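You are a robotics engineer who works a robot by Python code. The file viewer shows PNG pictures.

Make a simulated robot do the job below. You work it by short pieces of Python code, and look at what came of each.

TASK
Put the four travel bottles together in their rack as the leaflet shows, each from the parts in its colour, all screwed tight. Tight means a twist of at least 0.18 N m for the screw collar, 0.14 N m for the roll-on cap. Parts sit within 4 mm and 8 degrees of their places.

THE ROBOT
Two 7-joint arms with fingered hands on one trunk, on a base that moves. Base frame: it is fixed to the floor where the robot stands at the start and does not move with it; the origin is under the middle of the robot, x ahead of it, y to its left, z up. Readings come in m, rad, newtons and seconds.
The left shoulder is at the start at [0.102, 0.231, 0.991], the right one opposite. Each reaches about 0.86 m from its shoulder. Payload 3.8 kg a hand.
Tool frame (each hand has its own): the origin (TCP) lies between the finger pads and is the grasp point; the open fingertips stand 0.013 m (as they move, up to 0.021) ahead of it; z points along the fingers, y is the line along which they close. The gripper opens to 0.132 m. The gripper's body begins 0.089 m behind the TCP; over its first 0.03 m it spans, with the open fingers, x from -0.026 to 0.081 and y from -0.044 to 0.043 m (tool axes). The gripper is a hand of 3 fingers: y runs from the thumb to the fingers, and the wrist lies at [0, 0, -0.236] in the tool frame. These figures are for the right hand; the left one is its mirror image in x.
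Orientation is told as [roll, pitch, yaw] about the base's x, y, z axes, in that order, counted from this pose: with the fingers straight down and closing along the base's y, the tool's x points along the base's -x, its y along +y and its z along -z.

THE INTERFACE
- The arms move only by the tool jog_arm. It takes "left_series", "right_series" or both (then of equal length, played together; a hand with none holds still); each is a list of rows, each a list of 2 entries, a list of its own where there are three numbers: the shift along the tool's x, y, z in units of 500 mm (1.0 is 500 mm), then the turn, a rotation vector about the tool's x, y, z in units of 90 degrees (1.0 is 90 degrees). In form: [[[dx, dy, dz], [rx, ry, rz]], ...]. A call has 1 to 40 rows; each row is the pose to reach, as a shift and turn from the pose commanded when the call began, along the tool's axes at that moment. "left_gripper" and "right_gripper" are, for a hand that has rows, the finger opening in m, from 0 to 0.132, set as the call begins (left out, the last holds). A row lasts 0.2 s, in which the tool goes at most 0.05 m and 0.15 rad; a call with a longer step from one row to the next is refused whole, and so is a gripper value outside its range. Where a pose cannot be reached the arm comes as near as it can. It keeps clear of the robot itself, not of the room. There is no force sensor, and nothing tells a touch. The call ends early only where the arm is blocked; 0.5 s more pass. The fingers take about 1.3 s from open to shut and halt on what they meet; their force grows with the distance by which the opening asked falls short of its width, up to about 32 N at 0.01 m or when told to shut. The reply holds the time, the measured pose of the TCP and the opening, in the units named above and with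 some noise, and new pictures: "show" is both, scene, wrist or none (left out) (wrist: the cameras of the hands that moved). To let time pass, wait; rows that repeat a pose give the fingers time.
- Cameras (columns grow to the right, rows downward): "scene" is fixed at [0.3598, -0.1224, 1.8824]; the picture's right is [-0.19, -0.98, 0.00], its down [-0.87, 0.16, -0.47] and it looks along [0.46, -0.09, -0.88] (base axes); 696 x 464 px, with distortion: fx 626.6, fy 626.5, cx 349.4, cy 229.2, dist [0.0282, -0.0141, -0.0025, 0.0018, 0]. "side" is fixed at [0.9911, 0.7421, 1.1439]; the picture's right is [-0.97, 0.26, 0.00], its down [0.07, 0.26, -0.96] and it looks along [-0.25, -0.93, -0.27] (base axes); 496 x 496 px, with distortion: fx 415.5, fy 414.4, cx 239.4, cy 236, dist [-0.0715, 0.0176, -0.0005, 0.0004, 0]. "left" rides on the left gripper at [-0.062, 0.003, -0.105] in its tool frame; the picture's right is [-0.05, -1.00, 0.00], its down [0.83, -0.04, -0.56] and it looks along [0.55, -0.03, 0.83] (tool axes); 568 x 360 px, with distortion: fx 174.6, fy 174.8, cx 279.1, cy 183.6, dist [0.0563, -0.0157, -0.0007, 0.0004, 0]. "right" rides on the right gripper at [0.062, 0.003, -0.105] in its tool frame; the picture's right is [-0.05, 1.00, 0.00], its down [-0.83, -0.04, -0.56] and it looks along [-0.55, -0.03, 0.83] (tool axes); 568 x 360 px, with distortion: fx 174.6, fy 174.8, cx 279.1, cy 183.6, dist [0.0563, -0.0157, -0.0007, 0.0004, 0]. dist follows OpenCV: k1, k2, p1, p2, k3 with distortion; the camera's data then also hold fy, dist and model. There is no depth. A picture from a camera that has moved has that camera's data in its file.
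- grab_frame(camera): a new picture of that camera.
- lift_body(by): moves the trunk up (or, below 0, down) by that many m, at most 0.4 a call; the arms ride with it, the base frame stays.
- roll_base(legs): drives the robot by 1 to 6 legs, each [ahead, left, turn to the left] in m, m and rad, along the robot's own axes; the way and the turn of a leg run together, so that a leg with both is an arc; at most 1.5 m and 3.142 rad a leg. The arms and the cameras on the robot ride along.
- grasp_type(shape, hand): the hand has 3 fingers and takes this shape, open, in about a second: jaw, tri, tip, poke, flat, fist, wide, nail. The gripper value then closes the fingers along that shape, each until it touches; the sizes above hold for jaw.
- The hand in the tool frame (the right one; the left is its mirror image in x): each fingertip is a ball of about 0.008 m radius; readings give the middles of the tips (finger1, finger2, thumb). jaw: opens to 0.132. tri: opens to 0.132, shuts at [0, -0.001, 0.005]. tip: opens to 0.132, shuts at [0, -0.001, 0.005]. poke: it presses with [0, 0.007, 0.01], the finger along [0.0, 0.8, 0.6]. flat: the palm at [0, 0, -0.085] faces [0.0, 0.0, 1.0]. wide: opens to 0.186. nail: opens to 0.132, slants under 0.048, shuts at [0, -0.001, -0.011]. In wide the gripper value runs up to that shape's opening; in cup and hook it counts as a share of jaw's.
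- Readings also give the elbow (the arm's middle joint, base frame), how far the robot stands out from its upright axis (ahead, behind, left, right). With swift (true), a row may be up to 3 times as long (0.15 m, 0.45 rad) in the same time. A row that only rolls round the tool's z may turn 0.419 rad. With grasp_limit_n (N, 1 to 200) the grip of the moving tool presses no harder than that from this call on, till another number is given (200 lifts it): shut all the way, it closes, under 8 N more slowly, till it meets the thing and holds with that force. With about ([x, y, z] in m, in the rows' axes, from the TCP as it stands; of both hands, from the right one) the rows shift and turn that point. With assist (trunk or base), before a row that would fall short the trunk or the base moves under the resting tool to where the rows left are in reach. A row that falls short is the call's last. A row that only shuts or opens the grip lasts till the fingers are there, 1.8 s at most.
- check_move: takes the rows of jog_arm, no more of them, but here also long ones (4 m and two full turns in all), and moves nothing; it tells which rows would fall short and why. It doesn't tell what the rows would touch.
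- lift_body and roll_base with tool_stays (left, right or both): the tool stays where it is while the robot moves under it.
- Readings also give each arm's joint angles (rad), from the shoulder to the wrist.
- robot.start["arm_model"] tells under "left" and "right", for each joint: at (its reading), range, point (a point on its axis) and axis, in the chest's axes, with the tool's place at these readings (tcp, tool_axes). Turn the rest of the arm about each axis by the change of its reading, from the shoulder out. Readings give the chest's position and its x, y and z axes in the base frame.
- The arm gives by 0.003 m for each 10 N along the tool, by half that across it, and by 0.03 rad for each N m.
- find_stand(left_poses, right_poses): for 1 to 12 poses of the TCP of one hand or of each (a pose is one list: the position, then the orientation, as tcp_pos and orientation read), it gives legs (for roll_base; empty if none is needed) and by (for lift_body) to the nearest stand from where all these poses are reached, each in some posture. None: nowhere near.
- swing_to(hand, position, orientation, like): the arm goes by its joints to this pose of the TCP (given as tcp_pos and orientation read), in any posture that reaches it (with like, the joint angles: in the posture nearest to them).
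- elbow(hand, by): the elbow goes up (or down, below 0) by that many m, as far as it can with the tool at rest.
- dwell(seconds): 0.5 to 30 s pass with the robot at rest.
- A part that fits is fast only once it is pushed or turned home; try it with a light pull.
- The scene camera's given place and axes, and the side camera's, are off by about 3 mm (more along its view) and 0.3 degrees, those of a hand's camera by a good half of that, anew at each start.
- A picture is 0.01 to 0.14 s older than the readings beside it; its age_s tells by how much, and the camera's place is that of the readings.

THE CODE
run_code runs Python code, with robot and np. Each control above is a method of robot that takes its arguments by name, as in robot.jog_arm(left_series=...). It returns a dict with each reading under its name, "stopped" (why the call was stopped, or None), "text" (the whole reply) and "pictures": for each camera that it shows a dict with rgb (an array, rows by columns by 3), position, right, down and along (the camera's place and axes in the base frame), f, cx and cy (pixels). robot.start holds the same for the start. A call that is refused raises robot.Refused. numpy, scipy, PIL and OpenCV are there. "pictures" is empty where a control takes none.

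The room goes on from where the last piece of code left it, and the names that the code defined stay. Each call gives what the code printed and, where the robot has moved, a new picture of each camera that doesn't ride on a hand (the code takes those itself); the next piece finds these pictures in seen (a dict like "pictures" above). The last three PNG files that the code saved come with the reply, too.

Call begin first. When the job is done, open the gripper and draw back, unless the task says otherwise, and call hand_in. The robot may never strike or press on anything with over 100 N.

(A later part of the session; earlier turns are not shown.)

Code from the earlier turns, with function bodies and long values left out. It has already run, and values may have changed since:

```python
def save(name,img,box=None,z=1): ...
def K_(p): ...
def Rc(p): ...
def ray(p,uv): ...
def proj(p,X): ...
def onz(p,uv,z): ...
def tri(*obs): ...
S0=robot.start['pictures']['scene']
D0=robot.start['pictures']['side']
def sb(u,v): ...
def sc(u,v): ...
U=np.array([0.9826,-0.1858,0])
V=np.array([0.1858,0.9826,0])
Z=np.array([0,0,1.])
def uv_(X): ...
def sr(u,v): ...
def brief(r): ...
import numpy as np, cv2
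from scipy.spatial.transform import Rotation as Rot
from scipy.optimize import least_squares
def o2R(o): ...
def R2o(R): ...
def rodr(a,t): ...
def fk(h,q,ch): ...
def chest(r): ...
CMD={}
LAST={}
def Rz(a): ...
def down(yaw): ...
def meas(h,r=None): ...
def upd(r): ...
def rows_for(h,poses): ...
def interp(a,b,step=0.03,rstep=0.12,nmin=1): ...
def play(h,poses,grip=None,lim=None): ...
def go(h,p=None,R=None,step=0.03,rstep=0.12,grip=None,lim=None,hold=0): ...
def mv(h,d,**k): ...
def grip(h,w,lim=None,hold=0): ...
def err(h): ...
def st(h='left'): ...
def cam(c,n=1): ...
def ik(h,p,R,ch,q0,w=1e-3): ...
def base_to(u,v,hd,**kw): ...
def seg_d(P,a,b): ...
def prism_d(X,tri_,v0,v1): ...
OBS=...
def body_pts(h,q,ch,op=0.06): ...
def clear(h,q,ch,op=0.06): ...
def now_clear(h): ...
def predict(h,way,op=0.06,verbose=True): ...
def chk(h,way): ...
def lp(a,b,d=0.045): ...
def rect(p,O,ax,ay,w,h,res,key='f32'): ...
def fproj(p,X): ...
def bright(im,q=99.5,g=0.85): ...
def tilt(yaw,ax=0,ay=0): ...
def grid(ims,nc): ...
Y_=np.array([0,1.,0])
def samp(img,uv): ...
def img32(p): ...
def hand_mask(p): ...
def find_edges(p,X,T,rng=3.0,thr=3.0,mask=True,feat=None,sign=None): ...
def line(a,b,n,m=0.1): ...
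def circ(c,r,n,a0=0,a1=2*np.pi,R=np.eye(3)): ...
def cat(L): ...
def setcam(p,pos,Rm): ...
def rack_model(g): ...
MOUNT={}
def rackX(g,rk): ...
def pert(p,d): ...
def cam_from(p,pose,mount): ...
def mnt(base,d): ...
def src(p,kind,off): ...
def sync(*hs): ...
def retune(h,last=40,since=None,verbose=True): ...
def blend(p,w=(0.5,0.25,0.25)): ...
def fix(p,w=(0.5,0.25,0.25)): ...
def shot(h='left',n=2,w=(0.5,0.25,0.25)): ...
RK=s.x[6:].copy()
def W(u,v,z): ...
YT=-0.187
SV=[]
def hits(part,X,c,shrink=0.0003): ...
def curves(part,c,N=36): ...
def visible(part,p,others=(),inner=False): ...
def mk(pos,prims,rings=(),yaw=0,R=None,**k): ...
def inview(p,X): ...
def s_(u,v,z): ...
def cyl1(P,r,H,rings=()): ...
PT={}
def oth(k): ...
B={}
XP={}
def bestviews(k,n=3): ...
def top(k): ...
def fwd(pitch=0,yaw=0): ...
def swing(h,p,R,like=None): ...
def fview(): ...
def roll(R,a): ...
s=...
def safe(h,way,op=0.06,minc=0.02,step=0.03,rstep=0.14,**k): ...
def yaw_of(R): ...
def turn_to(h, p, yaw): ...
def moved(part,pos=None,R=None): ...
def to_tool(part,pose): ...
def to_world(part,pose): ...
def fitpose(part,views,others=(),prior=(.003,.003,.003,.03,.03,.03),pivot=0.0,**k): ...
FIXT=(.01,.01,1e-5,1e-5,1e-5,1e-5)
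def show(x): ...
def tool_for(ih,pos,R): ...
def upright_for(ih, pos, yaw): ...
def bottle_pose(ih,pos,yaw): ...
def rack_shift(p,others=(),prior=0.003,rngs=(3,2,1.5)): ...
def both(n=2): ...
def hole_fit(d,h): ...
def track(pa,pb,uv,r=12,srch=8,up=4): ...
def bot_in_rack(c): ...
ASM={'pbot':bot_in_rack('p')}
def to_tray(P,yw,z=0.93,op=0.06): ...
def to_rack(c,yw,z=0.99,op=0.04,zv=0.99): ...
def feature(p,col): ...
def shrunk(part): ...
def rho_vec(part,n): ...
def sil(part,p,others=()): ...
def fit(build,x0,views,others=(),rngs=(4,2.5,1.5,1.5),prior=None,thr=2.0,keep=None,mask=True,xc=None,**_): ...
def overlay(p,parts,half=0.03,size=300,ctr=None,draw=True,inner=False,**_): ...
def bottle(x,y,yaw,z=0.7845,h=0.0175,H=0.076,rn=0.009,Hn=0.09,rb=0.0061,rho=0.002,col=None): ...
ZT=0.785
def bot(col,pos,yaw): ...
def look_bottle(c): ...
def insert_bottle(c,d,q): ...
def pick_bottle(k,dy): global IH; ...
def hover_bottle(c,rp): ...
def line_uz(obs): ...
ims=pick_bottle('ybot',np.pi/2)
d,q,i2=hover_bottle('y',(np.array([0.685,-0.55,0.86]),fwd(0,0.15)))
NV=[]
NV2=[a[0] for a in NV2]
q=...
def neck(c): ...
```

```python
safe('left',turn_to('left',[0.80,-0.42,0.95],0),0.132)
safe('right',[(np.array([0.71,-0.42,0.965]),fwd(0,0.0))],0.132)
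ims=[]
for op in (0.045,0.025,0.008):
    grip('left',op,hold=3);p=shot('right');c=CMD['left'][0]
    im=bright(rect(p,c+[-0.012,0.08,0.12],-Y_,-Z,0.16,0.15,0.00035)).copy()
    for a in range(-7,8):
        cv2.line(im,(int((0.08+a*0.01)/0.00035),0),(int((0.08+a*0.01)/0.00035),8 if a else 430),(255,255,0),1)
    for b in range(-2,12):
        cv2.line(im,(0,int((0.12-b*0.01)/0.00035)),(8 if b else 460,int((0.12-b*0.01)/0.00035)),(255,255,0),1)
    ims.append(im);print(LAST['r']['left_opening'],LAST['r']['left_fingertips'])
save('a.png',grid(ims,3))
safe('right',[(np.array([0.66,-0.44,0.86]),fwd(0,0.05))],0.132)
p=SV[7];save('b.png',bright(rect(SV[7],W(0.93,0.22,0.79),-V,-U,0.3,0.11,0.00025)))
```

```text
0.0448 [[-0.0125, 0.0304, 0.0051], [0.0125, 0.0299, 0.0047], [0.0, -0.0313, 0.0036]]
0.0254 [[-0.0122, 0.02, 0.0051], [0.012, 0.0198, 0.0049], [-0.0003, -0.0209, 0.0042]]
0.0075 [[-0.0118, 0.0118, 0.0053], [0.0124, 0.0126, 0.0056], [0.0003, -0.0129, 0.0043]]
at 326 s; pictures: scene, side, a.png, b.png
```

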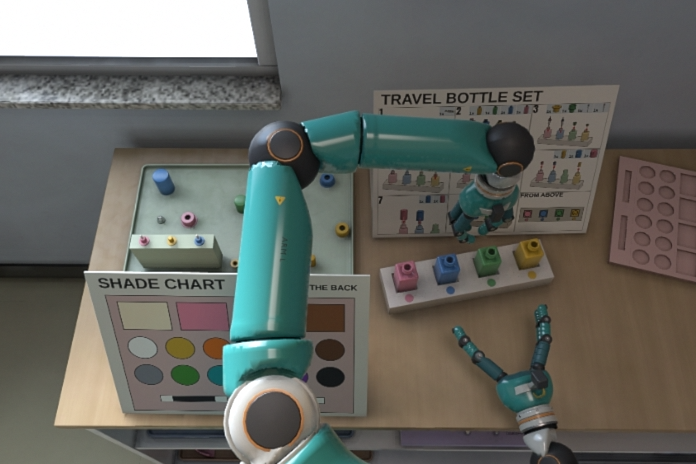

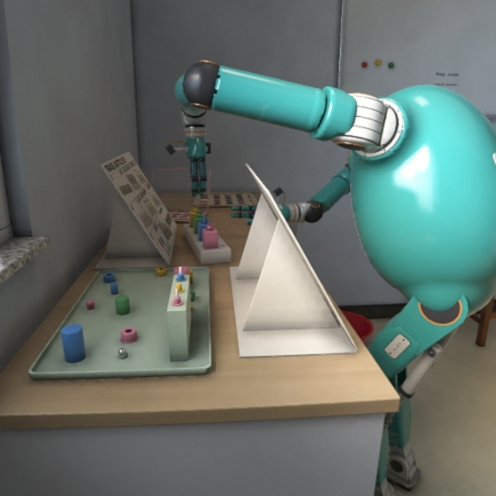

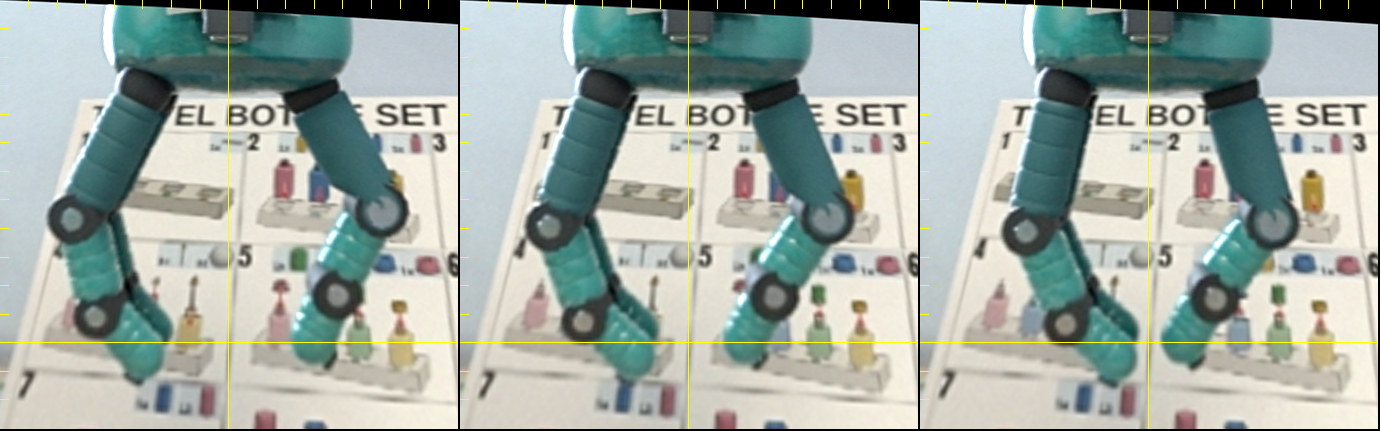

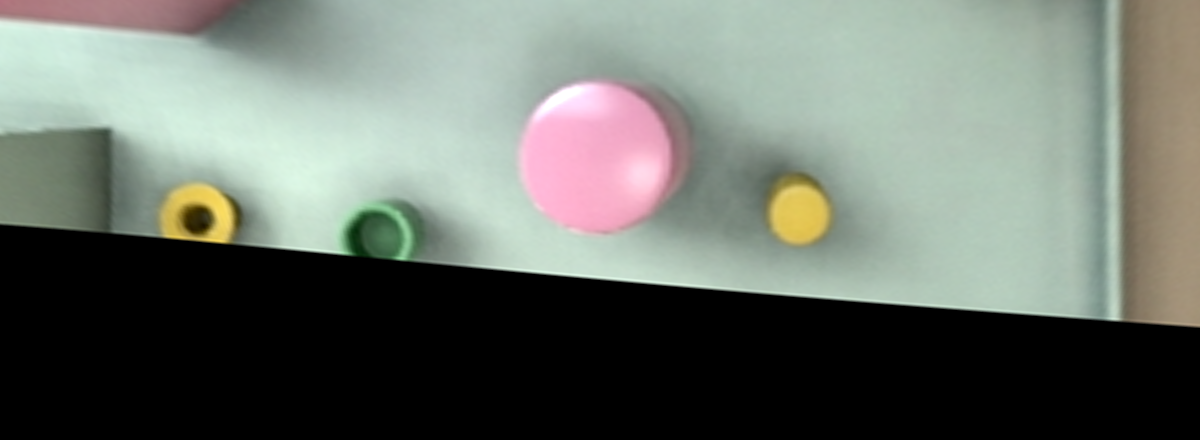

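```python
print(uv_(onz(D0,sc(783,890),0.7915)),uv_(onz(D0,sc(775,515),0.7915)),uv_(onz(SV[0],(280,196),0.7915)),uv_(onz(SV[0],(318,100),0.7915)),uv_(onz(SV[1],(300,17),0.7915)))
lib9=r'''
def hand_spheres(op,h='left'):
    L=[]
    def chain(x,sg,pts,rs):
        for (a,b),(r0,r1) in zip(zip(pts[:-1],pts[1:]),zip(rs[:-1],rs[1:])):
            for t in np.linspace(0,1,7): L.append((x,sg*(a[0]+(b[0]-a[0])*t),-(a[1]+(b[1]-a[1])*t),r0+(r1-r0)*t))
    for x in(-0.012,0.012):
        chain(x,1,[(op/2+0.008,-0.005),(op/2+0.024,0.008),(0.039+0.34*op,0.041),(0.028,0.088)],[0.008,0.0105,0.012,0.012]);L.append((x,op/2+0.012,0.011,0.0045))
    chain(0,-1,[(op/2+0.0085,-0.004),(op/2+0.018,0.014),(0.041+0.3*op,0.042),(0.031,0.084)],[0.008,0.0105,0.013,0.013]);L.append((0,-op/2-0.014,0.009,0.0045))
    L+=[(0,y,-0.118,0.03) for y in(-0.016,0.016)]+[((-0.064 if h=='left' else 0.064),0,-0.108,0.022)]
    return np.array(L)
def part_d(part,X):
    o=(X-part['pos'])@part['R'];D=[]
    for k,r,z0,z1 in part['prims']:
        if k=='sph': D.append(np.linalg.norm(o-[0,0,z0],axis=1)-r);continue
        dz=np.maximum(z0-o[:,2],o[:,2]-z1)
        if k=='cyl': q=np.c_[np.hypot(o[:,0],o[:,1])-r,dz]
        else: q=np.c_[abs(o[:,0])-r,abs(o[:,1])-(r if k=='box' else part['ry']),dz]
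        D.append(np.linalg.norm(np.maximum(q,0),axis=1)+np.minimum(q.max(1),0))
    return np.min(D,0)
def hand_clear(pose,op,parts,h='left'):
    S=hand_spheres(op,h);X=pose[0]+S[:,:3]@pose[1].T;best=(9,'')
    for n,pt in parts.items():
        d=(part_d(pt,X)-S[:,3]).min()
        if d<best[0]: best=(round(float(d),4),n)
    for n,o in OBS.items():
        d=(prism_d(X,*o)-S[:,3]).min()
        if d<best[0]: best=(round(float(d),4),n)
    return best
'''
exec(lib9)
def rim(u0,u1,v0,v1): return mk(W((u0+u1)/2,(v0+v1)/2,0.78),[('rbox',(u1-u0)/2,0,0.013)],yaw=YT,ry=(v1-v0)/2)
RIM={'rimF':rim(0.828,0.836,-0.06,0.38),'rimB':rim(1.098,1.106,-0.06,0.38),'rimR':rim(0.83,1.106,-0.061,-0.053),'rimL':rim(0.83,1.106,0.372,0.38)}
def free_dirs(k,z,op,skip=()):
    parts={n:v for n,v in {**PT,**RIM}.items() if n!=k and n not in skip};out=[]
    for a in np.arange(-180,180,15):
        c=min(hand_clear((np.r_[PT[k]['pos'][:2],z+dz],down(np.radians(a))),op,parts) for dz in(0,0.02,0.05,0.1));out.append('%d:%d%s'%(a,c[0]*1000,c[1][:4] if c[0]<0.008 else ''))
    print(k,' '.join(out))
free_dirs('gins',0.804,0.03);free_dirs('yins',0.801,0.03,['gins']);free_dirs('ball',0.801,0.025)
for k in('ppump','bpump','ypip'): free_dirs(k,0.888,0.025,['blk'])
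free_dirs('ycol',0.801,0.04);free_dirs('bcol',0.802,0.04);free_dirs('pcol',0.802,0.04);free_dirs('gcap',0.81,0.04);free_dirs('ybulb',0.81,0.028);free_dirs('phead',0.801,0.03);free_dirs('bhead',0.802,0.03)
```

```text
[0.8369 0.3622 0.7915] [ 0.8369 -0.0526  0.7915] [ 0.8365 -0.011   0.7915] [ 0.9973 -0.0507  0.7915] [1.1026 0.0834 0.7915]
gins -180:-12pcap -165:-10pcap -150:-11pcap -135:-3pcap -120:6rimF -105:4rimF -90:5rimF -75:7rimF -60:7yins -45:3yins -30:3yins -15:0pcap 0:-8pcap 15:-9pcap 30:-2pcap 45:4rimF 60:3rimF 75:4rimF 90:4rimF 105:3rimF 120:4rimF 135:7rimF 150:0pcap 165:-10pcap
yins -180:-11blk -165:-2blk -150:5blk -135:12 -120:8 -105:7rimF -90:1blk -75:-7blk -60:-13blk -45:-20blk -30:-22blk -15:-19blk 0:-21blk 15:-12blk 30:-6blk 45:0blk 60:-2bpum 75:-3bpum 90:3rimF 105:3rimF 120:-6blk 135:-13blk 150:-20blk 165:-22blk
ball -180:0pcol -165:0pcol -150:4pcol -135:7bcap -120:1bcap -105:2bcap -90:1bcap -75:2bcap -60:10 -45:8 -30:7rimL -15:7pcol 0:7rimL 15:7rimL 30:9 45:12 60:7bcap 75:1bcap 90:2bcap 105:10 120:8 135:1pcol 150:0pcol 165:1pcol
ppump -180:5ypip -165:5ypip -150:10 -135:15 -120:20 -105:26 -90:32 -75:29 -60:24 -45:19 -30:14 -15:11 0:12 15:16 30:22 45:27 60:32 75:29 90:23 105:18 120:13 135:7ypip 150:4ypip 165:7ypip
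bpump -180:11 -165:15 -150:21 -135:26 -120:31 -105:29 -90:23 -75:18 -60:13 -45:7ypip -30:4ypip -15:6ypip 0:5ypip 15:5ypip 30:9 45:15 60:20 75:25 90:31 105:29 120:24 135:19 150:13 165:11
ypip -180:0bpum -165:0bpum -150:8 -135:14 -120:19 -105:25 -90:22 -75:17 -60:12 -45:5ppum -30:0ppum -15:3ppum 0:0ppum 15:1ppum 30:9 45:15 60:19 75:25 90:22 105:17 120:12 135:4bpum 150:0bpum 165:3bpum
ycol -180:-5rimR -165:-5rimR -150:-3rimR -135:-4rimR -120:-7rimR -105:-3rimR -90:2rimR -75:-2rimR -60:-5rimR -45:-4rimR -30:-3rimR -15:-2rimR 0:-3rimR 15:-3rimR 30:-4rimR 45:-5rimR 60:0rimR 75:0rimR 90:-5rimR 105:-5rimR 120:-4rimR 135:-7rimR 150:-5rimR 165:-4rimR
bcol -180:5rimB -165:0rimB -150:-4rimB -135:-6rimB -120:-6rimB -105:-6rimB -90:-6rimB -75:-6rimB -60:-6rimB -45:-2rimB -30:1rimB -15:8 0:10 15:9 30:2rimB 45:-3rimB 60:-4rimB 75:-4rimB 90:-4rimB 105:-4rimB 120:0rimB 135:5rimB 150:5rimR 165:6rimR
pcol -180:11 -165:17 -150:20 -135:18 -120:12 -105:9 -90:10 -75:13 -60:14 -45:10 -30:6ball -15:8 0:6ball 15:7ball 30:12 45:13 60:9 75:10 90:9 105:10 120:13 135:18 150:14 165:9
gcap -180:36 -165:27 -150:19 -135:16 -120:18 -105:16 -90:18 -75:25 -60:34 -45:42 -30:48 -15:44 0:45 15:40 30:33 45:27 60:25 75:27 90:31 105:39 120:46 135:48 150:43 165:40
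ybulb -180:-5pcap -165:4pcap -150:13 -135:18 -120:15 -105:9 -90:2pcap -75:-5pcap -60:-15pcap -45:-22pcap -30:-14pcap -15:-22pcap 0:-16pcap 15:-6pcap 30:2pcap 45:8 60:12 75:13 90:13 105:5pcap 120:-4pcap 135:-13pcap 150:-17pcap 165:-13pcap
phead -180:1rimB -165:-3rimB -150:-6rimB -135:-7rimB -120:-7rimB -105:-7rimB -90:-7rimB -75:-7rimB -60:-7rimB -45:-5rimB -30:-1rimB -15:-4sill 0:-3sill 15:2sill 30:1rimB 45:-3rimB 60:-5rimB 75:-5rimB 90:-5rimB 105:-5rimB 120:-1rimB 135:3rimB 150:9 165:6rimB
bhead -180:20 -165:20 -150:17 -135:14 -120:13 -105:13 -90:13 -75:13 -60:15 -45:19 -30:24 -15:22 0:26 15:28 30:31 45:27 60:23 75:22 90:22 105:25 120:28 135:32 150:24 165:19
at 326 s; pictures: none, as the robot has not moved
```

```python
RIM={'rimF':rim(0.834,0.840,-0.055,0.38),'rimB':rim(1.099,1.106,-0.055,0.38),'rimR':rim(0.834,1.106,-0.055,-0.049),'rimL':rim(0.834,1.106,0.372,0.38)}
def allparts(*skip): return {n:v for n,v in {**PT,**RIM,**ASM}.items() if n not in skip}
def path_clear(way,op,skip=(),h='left'):
    a=CMD[h];best=(9,'');parts=allparts(*skip)
    for b in way:
        for ps in interp(a,b,0.01,0.15): best=min(best,hand_clear(ps,op,parts,h))
        a=b
    return best
def careful(way,op,skip=(),minh=0.003,h='left',**k):
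    c=path_clear(way,op,skip,h)
    if c[0]<minh: raise RuntimeError('hand not clear %s'%(c,))
    safe(h,way,op,minc=0.008,**k);return c
grip('left',0.03)
P=PT['gins']['pos'];yw=np.radians(-68)
to_tray(P,yw,0.90,0.03)
GV=[]
for u,v,z,a in [(0.93,0.11,0.835,-68),(0.93,0.11,0.845,-100),(0.93,0.12,0.86,-50),(0.915,0.125,0.875,-11),(0.90,0.11,0.875,-68)]:
    try:
        print(careful(turn_to('left',W(u,v,z),np.radians(a)),0.03));GV.append(shot(n=3))
    except RuntimeError as e: print(e)
B['gins']=lambda x:mk((x[0],x[1],ZT),[('cyl',x[2],x[6],x[3]),('cyl',x[5],0,x[6])],[(x[4],x[3])],col='g')
B['yins']=lambda x:mk((x[0],x[1],ZT),[('cyl',x[2],x[3]-0.0015,x[3]),('cyl',x[5],0,x[3]-0.0015)],[(x[4],x[3])],col='y')
for k,d in (('gins',[0.0082,0.0185,0.0064,0.0057,0.008]),('yins',[0.0086,0.0095,0.0038,0.0057])):
    P=PT[k]['pos'];vs=[p for p in SV+GV if inview(p,P+[0,0,0.01])]
    x=fit(B[k],np.r_[P[:2],d],vs,oth(k),rngs=(2.5,1.5,1.5),prior=[.01,.01]+[.001]*len(d));XP[k]=x;PT[k]=B[k](x);print(k,show(x),fit.info)
save('a.png',grid([overlay(p,[PT[k]],0.018,260,PT[k]['pos']+[0,0,0.008],draw=dr) for k in('gins','yins') for dr in(0,1) for p in GV],len(GV)))
```

```text
(0.0077, 'pcap')
(0.0115, 'pcap')
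(0.0201, 'pcap')
(0.0233, 'pcap')
(0.0256, 'blk')
gins [881.09 -42.53   8.7   19.57   5.5    4.07  10.54] ([97, 96, 78, 81, 94, 47, 102, 79, 73, 99, 71, 96, 88], 0.19)
yins [892.95   3.33   9.31   9.37   2.94   4.89] ([108, 88, 85, 0, 108, 0, 108, 106, 107, 107, 2, 108, 108], 0.11)
at 340 s; pictures: scene, side, a.png
```

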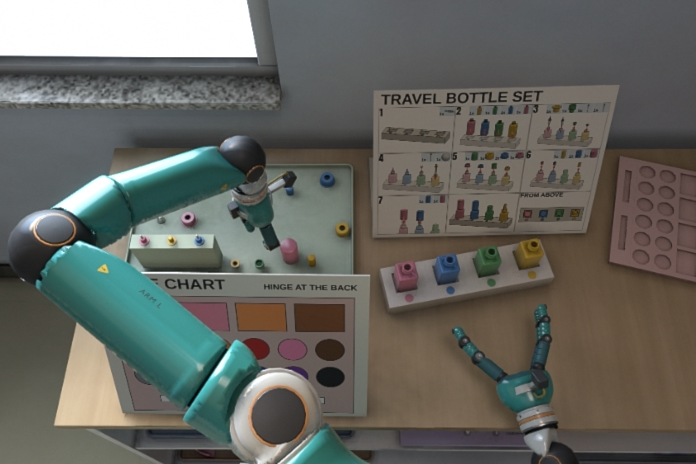

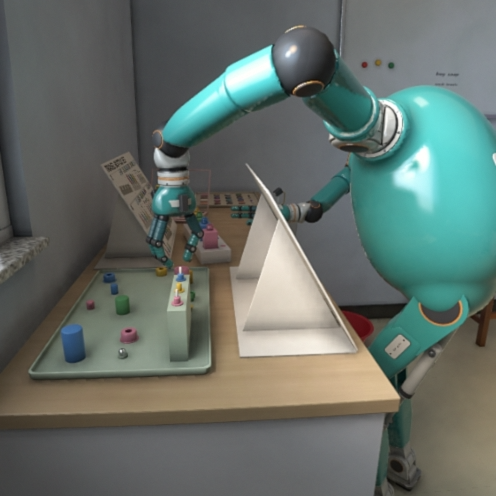

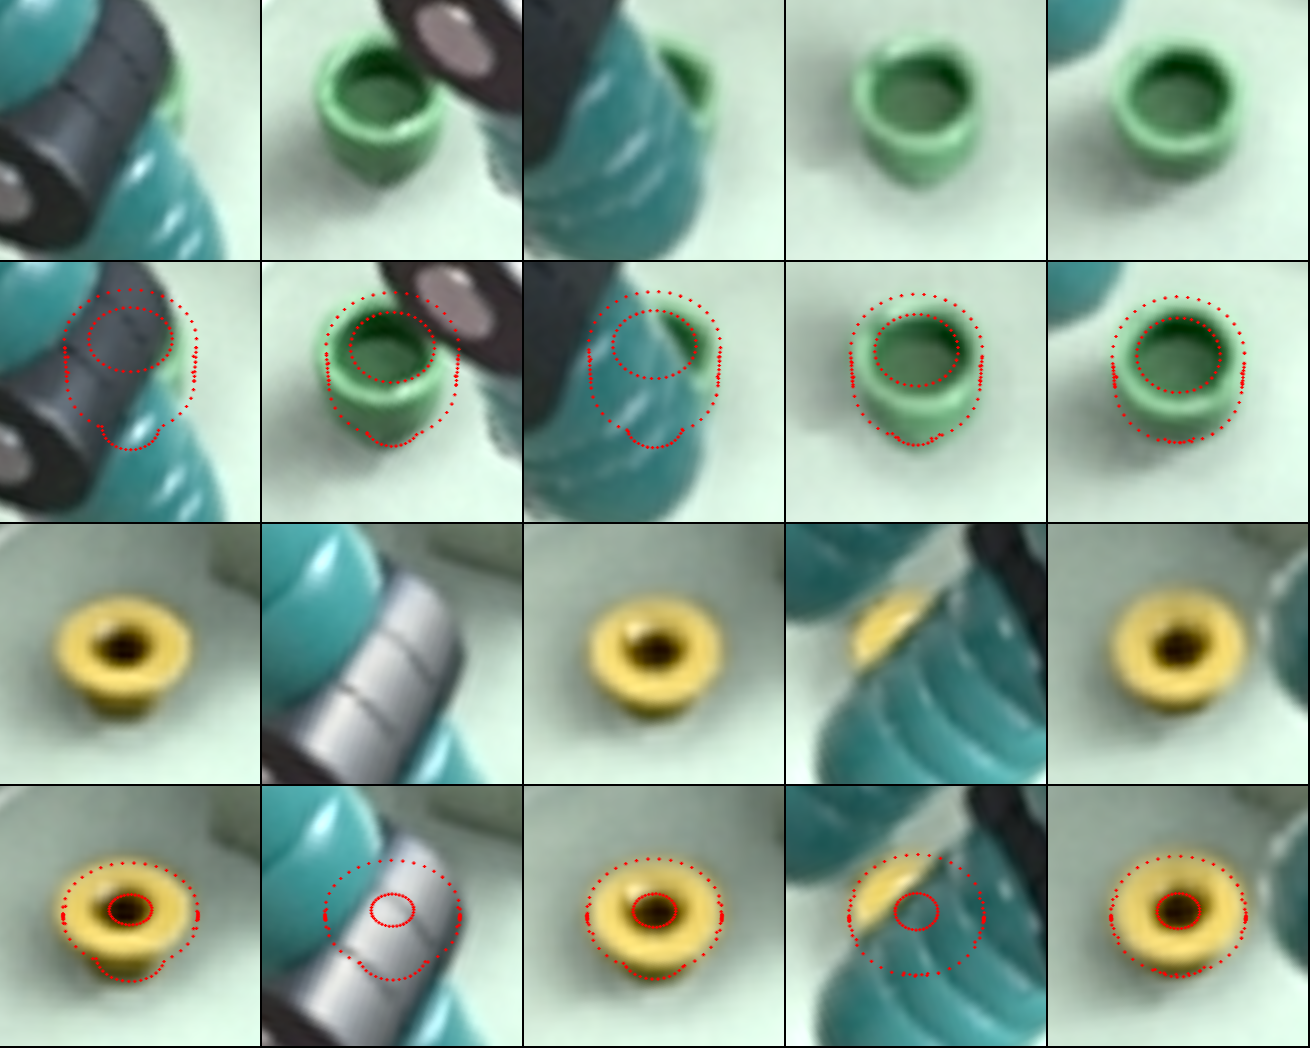

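```python
lib10=r'''
def gripgeom(r):
    a=r+0.008;b=np.sqrt(max(a*a-0.012**2,0));return a+b-0.016,(a-b)/2-0.0005
def approach(k,yw,z,op,off,skip=(),minh=0.002,n=3,hover=0.03,keep=None):
    # off: where the part's axis is to lie in the tool's x,y
    R=down(yw);P=PT[k]['pos'];o=R@[off[0],off[1],0]
    if abs(LAST['r']['left_opening']-op)>0.002: grip('left',op,hold=1)
    print('clear',careful(turn_to('left',np.r_[(P-o)[:2],max(CMD['left'][0][2],z+hover)],yw)+[(np.r_[(P-o)[:2],z+hover],R)],op,(k,)+tuple(skip),minh))
    p1=shot(n=n);q,x=fitpose(PT[k],[p1],oth(k),prior=FIXT,keep=keep);print('hover',show(x[:2]),fit.info)
    assert abs(x[:2]).max()<0.003
    P=(P+q['pos'])/2
    print('clear',careful([(np.r_[(P-o)[:2],z],R)],op,(k,)+tuple(skip),minh,step=0.008))
    return recenter(k,off,n,keep)
def recenter(k,off,n=3,keep=None,move=True):
    p2=shot(n=n);q,x=fitpose(PT[k],[p2],oth(k),prior=FIXT,keep=keep);ih=to_tool(q,p2['pose']);d=np.r_[ih['pos'][:2]-off,0];print('in tool',show(ih['pos']),fit.info,'err',err('left')[0].round(1))
    if move and np.linalg.norm(d)>0.00025: mv('left',CMD['left'][1]@d);ih['pos']=ih['pos']-d
    return ih,p2,q
def hview(p,ih,half=0.022,size=300,dz=0.008,draw=True):
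    q=to_world(ih,p['pose']);return overlay(p,[q],half,size,q['pos']+q['R'][:,2]*dz,draw=draw)
'''
exec(lib10)
PT['gins']=mk(PT['gins']['pos'],[('cyl',0.0087,0.009,0.0195),('cyl',0.0053,0,0.009)],[(0.0057,0.0195)],col='g')
opc,yc=gripgeom(0.0086);print(opc,yc)
IH,p2,q=approach('gins',np.radians(-68),0.8045,0.026,[0,yc])
i1=overlay(p2,[q],0.03,400,q['pos']+[0,0,0.012])
grip('left',opc+0.005,hold=2);IH,p3,q=recenter('gins',[0,yc]);print(LAST['r']['left_fingertips'])
save('a.png',grid([i1,overlay(p3,[q],0.03,400,q['pos']+[0,0,0.012])],2))
```

```text
0.012069960767151736 0.002065019616424133
clear (0.0286, 'blk')
hover [-0.24  0.27] ([72], 0.16)
clear (0.0049, 'rimF')
in tool [-0.16  1.29 19.33] ([84], 0.22) err [ 0.  -0.2  0.9]
in tool [ 0.62  1.88 19.41] ([56], 0.24) err [ 0.9 -0.3 -0.5]
[[-0.0117, 0.017, 0.0047], [0.0124, 0.0162, 0.0052], [-0.0004, -0.0165, 0.0038]]
at 346 s; pictures: scene, side, a.png
```

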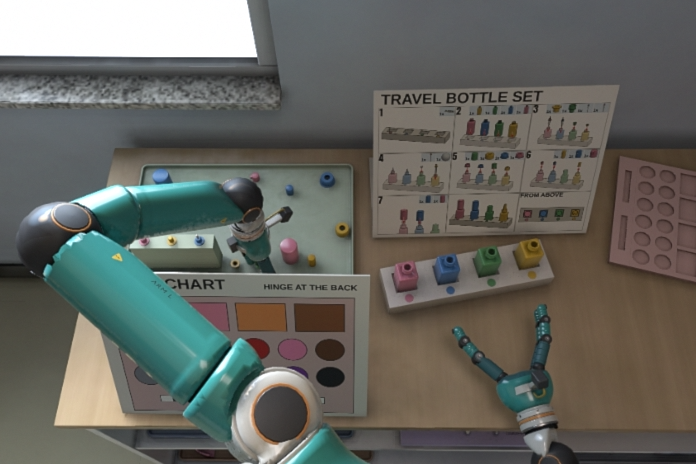

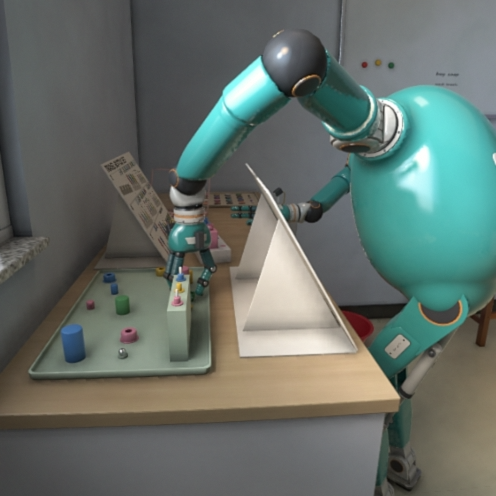

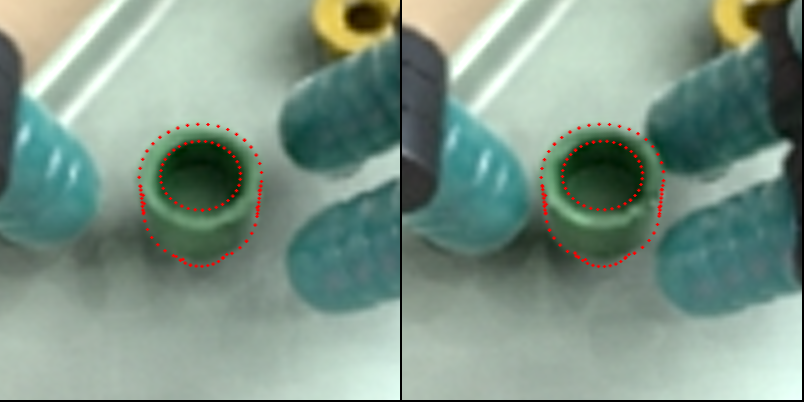

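```python
def close_lift(k,lim=6,up=0.03,hold=3,half=0.025,dz=0.012):
    global IH
    pa=shot(n=2);w=grip('left',0.0,lim=lim,hold=hold);print('open',w,LAST['r']['left_fingertips'],LAST['r']['time'])
    pb=shot(n=2);mv('left',[0,0,min(up,0.012)],step=0.003)
    if up>0.012: mv('left',[0,0,up-0.012],step=0.008)
    pc=shot(n=3);print('open',LAST['r']['left_opening'],LAST['r']['left_fingertips'])
    q,x=fitpose(to_world(IH,pc['pose']),[pc],pivot=dz,prior=(.002,.002,.0003,.01,.01,1e-5));print('shift',show(x),fit.info)
    ims=[hview(p,IH,half,330,dz) for p in(pa,pb,pc)];IH=to_tool(q,pc['pose']);print('IH',show(IH['pos']),show(IH['R'][:2,2]));ims.append(hview(pc,IH,half,330,dz))
    return ims
save('a.png',grid(close_lift('gins'),4))
```

```text
open 0.0073 [[-0.012, 0.0129, 0.0043], [0.0118, 0.0115, 0.0058], [0.0006, -0.0126, 0.0043]] 347.0
open 0.0071 [[-0.012, 0.0129, 0.0043], [0.0115, 0.0106, 0.0052], [0.0006, -0.0126, 0.0043]]
shift [ 0.94 -1.13  0.03  2.57  1.48 -0.  ] ([20], 0.21)
IH [-1.36  2.51 19.38] [-2.11  1.19]
at 349 s; pictures: scene, side, a.png
```

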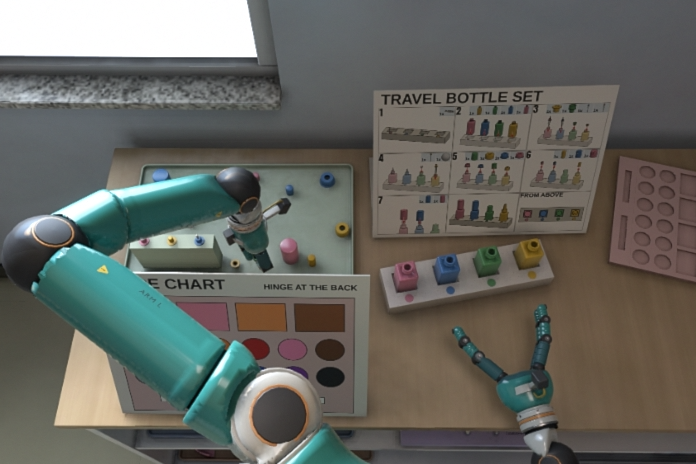

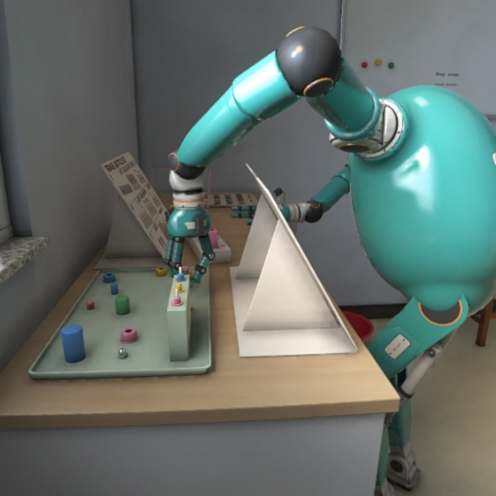

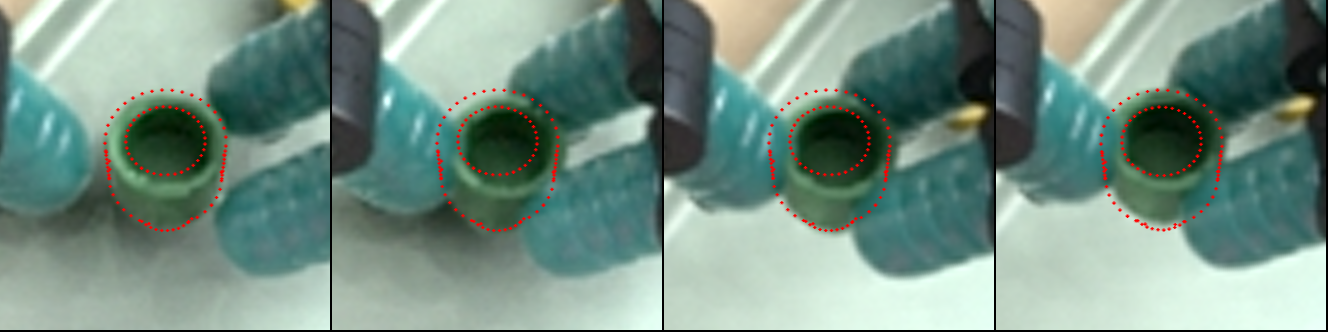

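```python
lib11=r'''
def fit(build,x0,views,others=(),rngs=(4,2.5,1.5,1.5),prior=None,thr=2.0,keep=None,mask=True,xc=None,**_):
    x=np.array(x0,float);x0=x.copy() if xc is None else np.array(xc,float)
    def bl(x):
        b=build(x);return b if isinstance(b,list) else [b]*len(views)
    for rng in rngs:
        E=[]
        for p,part in zip(views,bl(x)):
            X,T,v,out,O,isr=sil(part,p,list(others)+p.get('occ',[]));uv=fproj(p,X);t=fproj(p,X+T*1e-4)-uv;no=fproj(p,X+out*1e-4)-uv
            sg=-np.sign(t[:,1]*no[:,0]-t[:,0]*no[:,1]);col=part.get('col');mk_=mask and 'occ' not in p
            if col and len(col)>1:
                cid=prim_ids(part,len(X));o=np.zeros((len(X),2));n=o.copy();ok=np.zeros(len(X),bool)
                for c in set(col):
                    if c=='-': continue
                    m=np.array([col[i]==c for i in cid])
                    if c=='*': o[m],n[m],ok[m]=find_edges(p,X[m],T[m],rng,3,mask=mk_)
                    else: o[m],n[m],ok[m]=find_edges(p,X[m],T[m],rng,thr,mask=mk_,feat=feature(p,c),sign=sg[m])
            elif col: o,n,ok=find_edges(p,X,T,rng,thr,mask=mk_,feat=feature(p,col),sign=sg)
            else: o,n,ok=find_edges(p,X,T,rng,3,mask=mk_)
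            ok&=v
            if keep is not None: ok&=keep(X,part,p)
            ii=np.where(ok)[0];w=np.ones(len(ii))
            if len(ii): D=np.linalg.norm(uv[ii,None]-uv[None,ii],axis=2);w=1/np.sqrt((D<1.5).sum(1))
            E.append((o[ok],n[ok],ok,O[ok],w))
        def f(x):
            R=[((fproj(p,curves(shrunk(s),np.array(p['position']))[0][ok]+O)-o)*n).sum(1)*w for p,s,(o,n,ok,O,w) in zip(views,bl(x),E) if ok.any()]
            return np.concatenate(R+[np.zeros(0)])
        fs=0.35 if rng<3 else 1.0;pr=(np.array(prior) if prior is not None else 0.02)
        def g(x):
            r=f(x);return np.r_[np.sign(r)*fs*np.sqrt(np.log1p((r/fs)**2)),(x-x0)/pr*0.5]
        s=least_squares(g,x,x_scale=1e-3,max_nfev=12);x=s.x
    r=f(x);fit.info=([int(e[2].sum()) for e in E],round(float(np.median(abs(r))),2) if len(r) else None);fit.E=E
    return x
def prim_ids(part,n):
    L=[]
    for i,(k,r,z0,z1) in enumerate(part['prims']): L+=[i]*{'cyl':72+2*part.get('nl',8),'sph':36}.get(k,104)
    return L+[len(part['prims'])]*(n-len(L))
def finger_occ(pose,tips,grow=0.0):
    # the left fingers as chains of balls, from the read tip places
    L=[]
    for i,t in enumerate(np.array(tips,float)):
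        op=2*(abs(t[1])-0.008)
        if i<2: pts=[(t[1],t[2]),(t[1]+0.016,t[2]-0.013),(0.039+0.34*op,-0.041)];x=np.sign(t[0])*0.012;nail=(t[1]+0.004,t[2]+0.0065)
        else: pts=[(t[1],t[2]),(t[1]-0.0105,t[2]-0.018),(-0.041-0.3*op,-0.042)];x=0;nail=(t[1]-0.0055,t[2]+0.0055)
        for (a,b),(r0,r1) in zip(zip(pts[:-1],pts[1:]),((0.0075,0.009),(0.010,0.011))):
            for s in np.linspace(0,1,6): L.append((x,a[0]+(b[0]-a[0])*s,a[1]+(b[1]-a[1])*s,r0+(r1-r0)*s))
        L+=[(x+dx,*nail,0.003) for dx in(-0.003,0.003)]
    return [mk(pose[0]+pose[1]@np.array(l[:3]),[('sph',l[3]+grow,0,0)]) for l in L]
def oshot(h,n=3):
    p=shot(h,n);w=(0.6,0.4)
    lp=p['pose'] if h=='left' else (CMD['left'][0]*0.7+meas('left')[0]*0.3,CMD['left'][1])
    p['lpose']=lp;p['tips']=LAST['r']['left_fingertips'];p['occ']=finger_occ(lp,p['tips']);return p
def fit_inhand(ih,views,pivot,dims=None,d0=(),dprior=(),prior=(.002,.002,.001,.08,.08),rngs=(5,3,2,1.5),keep=None,common=0.001):
    pv=ih['pos']+ih['R'][:,2]*pivot;nd=len(d0);ir=[i for i,p in enumerate(views) if p['name']=='right']
    def one(x):
        dR=Rot.from_rotvec([x[3],x[4],0]).as_matrix();q=moved(ih,pv+x[:3]+dR@(ih['pos']-pv),dR@ih['R'])
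        if dims: q.update(dims(x[5:5+nd]))
        return q
    def b(x):
        q=one(x);L=[]
        for i,p in enumerate(views):
            d=np.zeros(3) if i not in ir else x[5+nd:8+nd]+x[8+nd+3*ir.index(i):11+nd+3*ir.index(i)]
            L.append(to_world(q,(p['lpose'][0]+d,p['lpose'][1])))
        return L
    x=fit(b,np.r_[np.zeros(5),d0,np.zeros(3+3*len(ir))],views,prior=np.r_[prior,dprior,[common]*3,[0.0005]*3*len(ir)],rngs=rngs,keep=keep)
    q=one(x);print('in hand',show(q['pos']),'axis',show(q['R'][:2,2]),'dims',show(x[5:5+nd]),'common',show(x[5+nd:8+nd]),fit.info)
    return q,b(x)
RST=(np.array([0.68,-0.44,0.875]),fwd(0,0))
def station(ih,yaws,dz,dist=0.08,op=0.01,n=3):
    # hold the part's point dz (along its axis) before the right camera
    if np.linalg.norm(CMD['right'][0]-RST[0])>1e-3: safe('right',[RST],0.132)
    c=RST[0]+RST[1]@MOUNT['right'][0];tgt=c+[dist,0,-0.004];V_=[];pt=ih['pos']+ih['R'][:,2]*dz
    for i,yw in enumerate(yaws):
        p=tgt-down(yw)@pt
        if i==0: safe('left',turn_to('left',np.r_[p[0]+0.04,p[1],max(p[2]+0.02,CMD['left'][0][2]-0.02)],yw),op)
        safe('left',turn_to('left',p,yw),op,hold=1);V_.append(oshot('right',n))
    V_.append(oshot('left',n));return V_
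def views_img(V_,parts,dz,half=0.02,size=270):
    return grid([overlay(p,[q],half,size,q['pos']+q['R'][:,2]*dz,draw=d) for d in(0,1) for p,q in zip(V_,parts)],len(V_))
'''
exec(lib11)
del PT['gins']
to_rack('b',-1.2)
SVW=station(IH,[-1.2,-0.5,0.0,0.9],0.006)
dims=lambda d:dict(prims=[('cyl',d[0],d[1],0.0195),('cyl',d[2],0.001,d[1]),('cyl',d[2]-0.0007,0,0.001)],rings=[(0.0057,0.0195)])
q,qs=fit_inhand(IH,SVW,0.014,dims,[0.0087,0.009,0.0055],[.0005,.001,.001])
save('a.png',views_img(SVW,qs,0.009))
```

```text
in hand [-0.78  3.26 20.22] axis [-20.96   3.25] dims [8.78 9.01 5.84] common [ 1.   -0.91  0.01] ([64, 63, 66, 55, 51], 0.17)
at 362 s; pictures: scene, side, a.png
```

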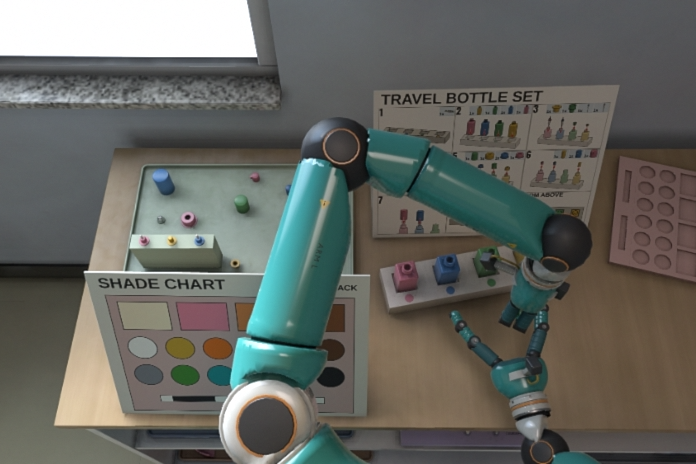

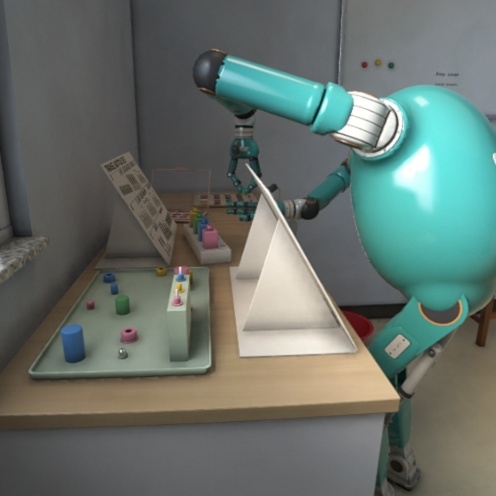

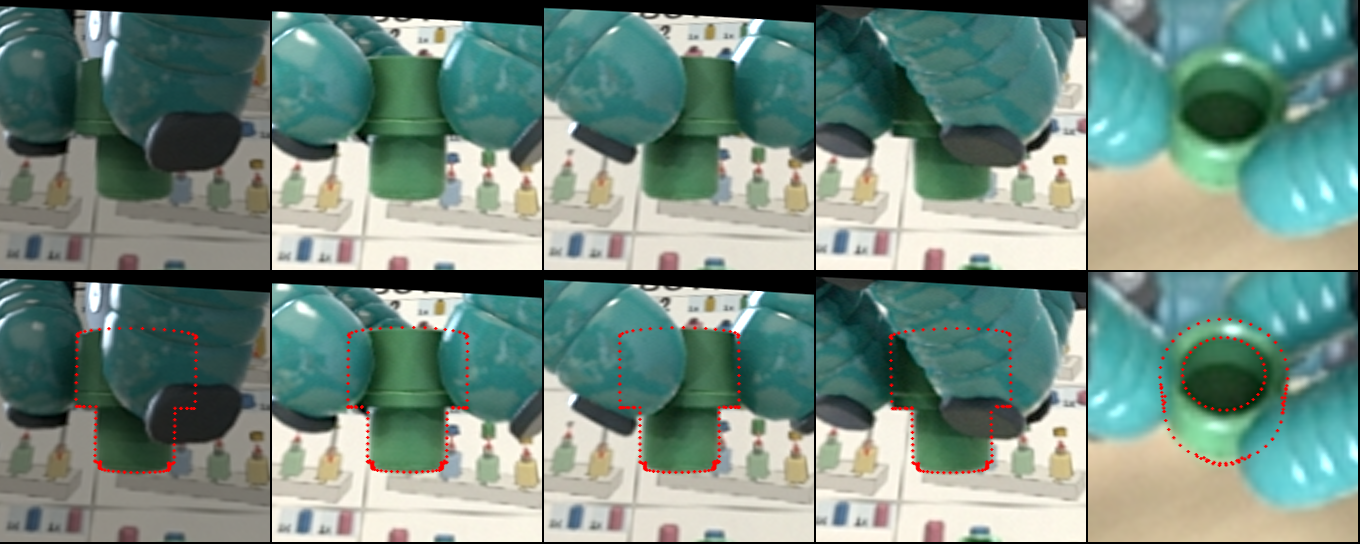

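```python
lib12=r'''
def rel_fit(ih,tg,views,others=(),zmin=0.835,rngs=(3,2,1.5,1.2),hkeep=None):
    # tg: the target's parts; returns the held part as seen against them
    VV=[];idx=[]
    lp=views[0]['lpose']
    H=to_world(ih,lp)
    for i,p in enumerate(views):
        a=dict(p);a['occ']=p['occ']+list(others)+list(tg);a['held']=True;VV.append(a);idx.append((i,-1))
        for j,t in enumerate(tg):
            a=dict(p);a['occ']=p['occ']+[H]+list(others)+[u for u in tg if u is not t];VV.append(a);idx.append((i,j))
    def b(x):
        return [moved(H,H['pos']+x[:3]+x[3+3*i:6+3*i]) if j<0 else moved(tg[j],tg[j]['pos']+x[3+3*i:6+3*i]) for i,j in idx]
    def keep(X,part,p):
        return (X[:,2]>zmin) if not p.get('held') or hkeep is None else hkeep(X,part,p)
    x=fit(b,np.zeros(3+3*len(views)),VV,prior=[0.001,0.001,0.0007]+[0.001]*3*len(views),rngs=rngs,keep=keep)
    Hq=moved(H,H['pos']+x[:3]);parts=b(x);n=len(tg)+1
    return Hq,x,[parts[i*n:(i+1)*n] for i in range(len(views))]
def look_rel(ih,tg,goal,dz=0.0,others=(),half=0.025,size=420,n=3,**k):
    V_=[oshot('left',n),oshot('right',n)];V_[1]['lpose']=V_[0]['lpose']
    H,x,ps=rel_fit(ih,tg,V_,others,**k);tip=H['pos']+H['R'][:,2]*dz;d=tip-goal
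    print('offset',show(d),'corr',show(x),fit.info,'err',err('left')[0].round(1));LAST['V']=V_
    return d,[overlay(p,pp,half,size,(tip+goal)/2+[0,0,0.003]) for p,pp in zip(V_,ps)]
def right_watch(c,az=0.3,z=0.85,back=0.045):
    N=neck(c);R=fwd(0,az);p=np.r_[N[:2],z]-R[:,2]*back
    return p,R
def right_to(c,az=0.3,z=0.85,back=0.06):
    w=right_watch(c,az,z,back);p0=CMD['right'][0]
    way=[w] if np.linalg.norm(p0-w[0])<0.03 else [(np.r_[min(p0[0],0.70),p0[1],p0[2]],CMD['right'][1]),(np.r_[min(w[0][0],0.70),w[0][1:]],w[1]),w]
    return careful(way,0.132,h='right',minh=0.006)
RIM['rack']=mk(RK[:3]+Rz(RK[3])@[-0.006,0,-0.036],[('rbox',0.0402,0,0.036)],yaw=RK[3],ry=0.1572)
'''
exec(lib12)
IH=q;IH['prims']=[('cyl',0.00875,0.009,0.0195),('cyl',0.0057,0.0007,0.009),('cyl',0.005,0,0.0007)]
N=neck('g')
safe('left',turn_to('left',[0.76,-0.45,0.96],-0.4),0.01)
print(right_to('g',0.3))
print(careful([upright_for(IH,N+[0,0,0.02],-0.4),upright_for(IH,N+[0,0,0.003],-0.4)],0.008,step=0.01))
def others_of(*ks): return [v for n,v in ASM.items() if n not in ks]
d,ims=look_rel(IH,[ASM['gbot']],N,others=others_of('gbot'))
save('a.png',grid(ims,2))
```

```text
Traceback (most recent call last):
  File "code46", line 37, in <module>
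    print(right_to('g',0.3))
          ~~~~~~~~^^^^^^^^^
  File "code42", line 12, in careful
    if c[0]<minh: raise RuntimeError('hand not clear %s'%(c,))
                  ^^^^^^^^^^^^^^^^^^^^^^^^^^^^^^^^^^^^^^^^^^^^
RuntimeError: hand not clear (0.0023, 'ybot')
at 364 s; pictures: scene, side
```

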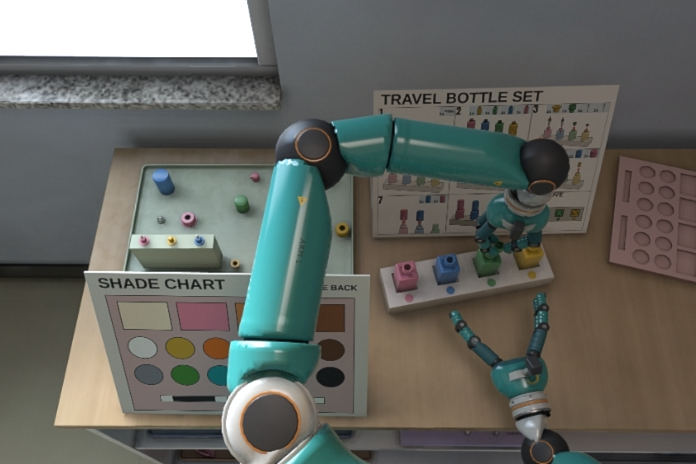

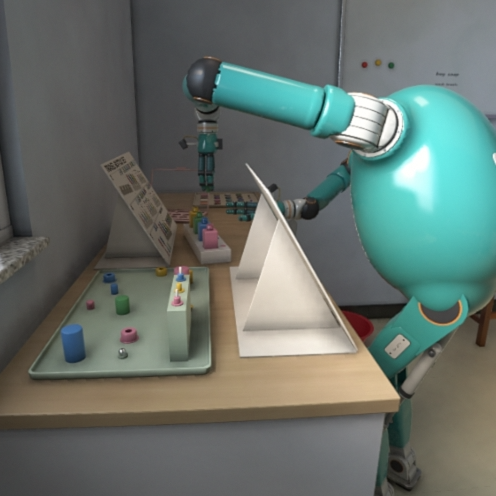

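```python
ROP=0.06
grip('right',ROP,hold=2)
def right_to(c,az=0.3,z=0.85,back=0.055):
    w=right_watch(c,az,z,back);p0=CMD['right'][0]
    way=[w] if np.linalg.norm(p0-w[0])<0.03 else [(np.r_[min(p0[0],0.71),p0[1],p0[2]],CMD['right'][1]),(np.r_[min(w[0][0],0.71),w[0][1:]],w[1]),w]
    return careful(way,ROP,h='right',minh=0.006)
print(right_to('g',0.3))
print(careful([upright_for(IH,N+[0,0,0.02],-0.4),upright_for(IH,N+[0,0,0.003],-0.4)],0.008,step=0.01))
def others_of(*ks): return [v for n,v in ASM.items() if n not in ks]
d,ims=look_rel(IH,[ASM['gbot']],N,others=others_of('gbot'))
save('a.png',grid(ims,2))
```

```text
(0.0104, 'ybot')
(0.0098, 'gbot')
offset [0.03 0.14 2.64] corr [ 0.25  0.21 -0.16 -0.43 -0.14  0.41  0.87  0.09 -0.  ] ([31, 8, 67, 62], 0.22) err [-0.6  0.1 -0.7]
at 371 s; pictures: scene, side, a.png
```

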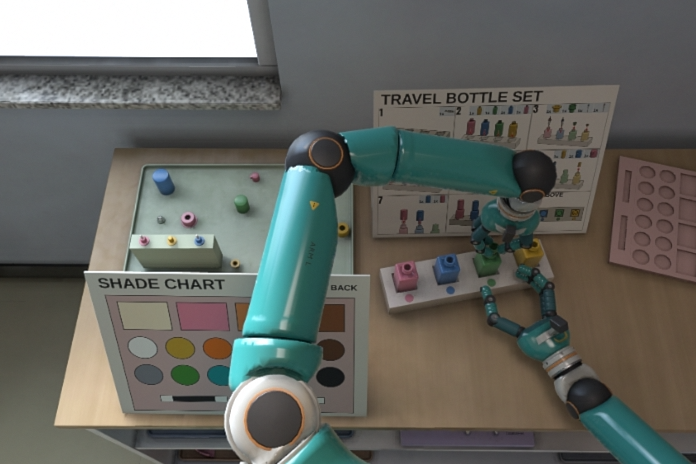

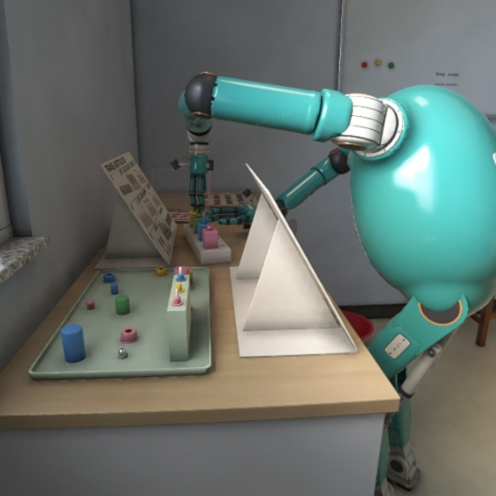

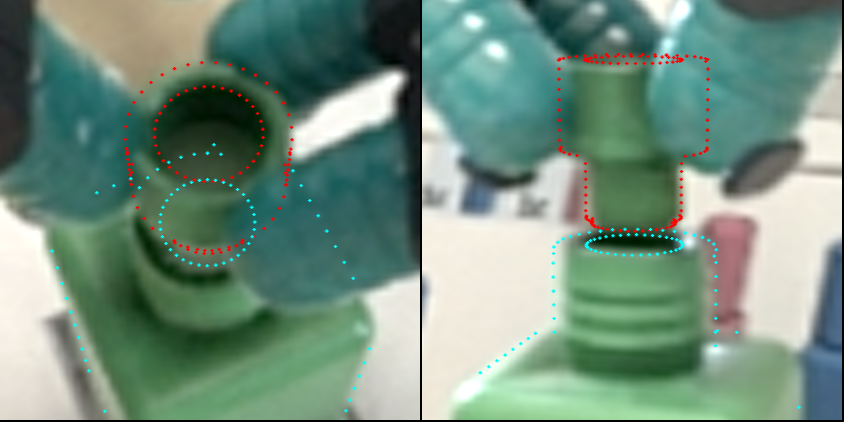

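```python
def bot(col,pos,yaw,d=(0.0175,0.0745,0.0085,0.0888,0.0060)):
    return bottle(pos[0],pos[1],yaw,pos[2],*d,0.0025,col)
pr=LAST['V'][1]
def reb(q,d): return {**q,'prims':[('box',d[0],0,d[1]),('cyl',d[2],d[1]-0.002,d[3])],'rings':[(d[4],d[3])]}
q0=ASM['gbot'];vs=[p for p in NV2 if inview(p,neck('g'))]
x=fit(lambda x:moved(reb(q0,x[3:]),q0['pos']+x[:3]),[0,0,0,0.0175,0.0745,0.0085,0.0888,0.006],vs,others_of('gbot'),rngs=(1.5,1.5),prior=[.002,.002,1e-5,.001,.001,.001,.001,.001],keep=lambda X,a,b:X[:,2]>0.825);print(show(x),fit.info)
for c in 'pbgy': ASM[c+'bot']=reb(ASM[c+'bot'],(0.0175,0.0745,0.0085,0.0888,0.0060))
H=to_world(IH,LAST['V'][0]['lpose'])
ims=[overlay(p,[H,ASM['gbot']],0.02,450,N+[0,0,0.002],draw=dr) for dr in(0,1) for p in LAST['V']]
save('a.png',grid(ims,2))
save('b.png',grid([overlay(p,[ASM['gbot']],0.02,300,N) for p in vs[:8]],4))
```

```text
[ 0.02  0.01 -0.   17.64 74.06  9.85 88.72  6.07] ([76, 70, 66, 74, 70, 72, 72, 71, 65, 71, 72, 68, 82], 0.26)
at 371 s; pictures: a.png, b.png
```

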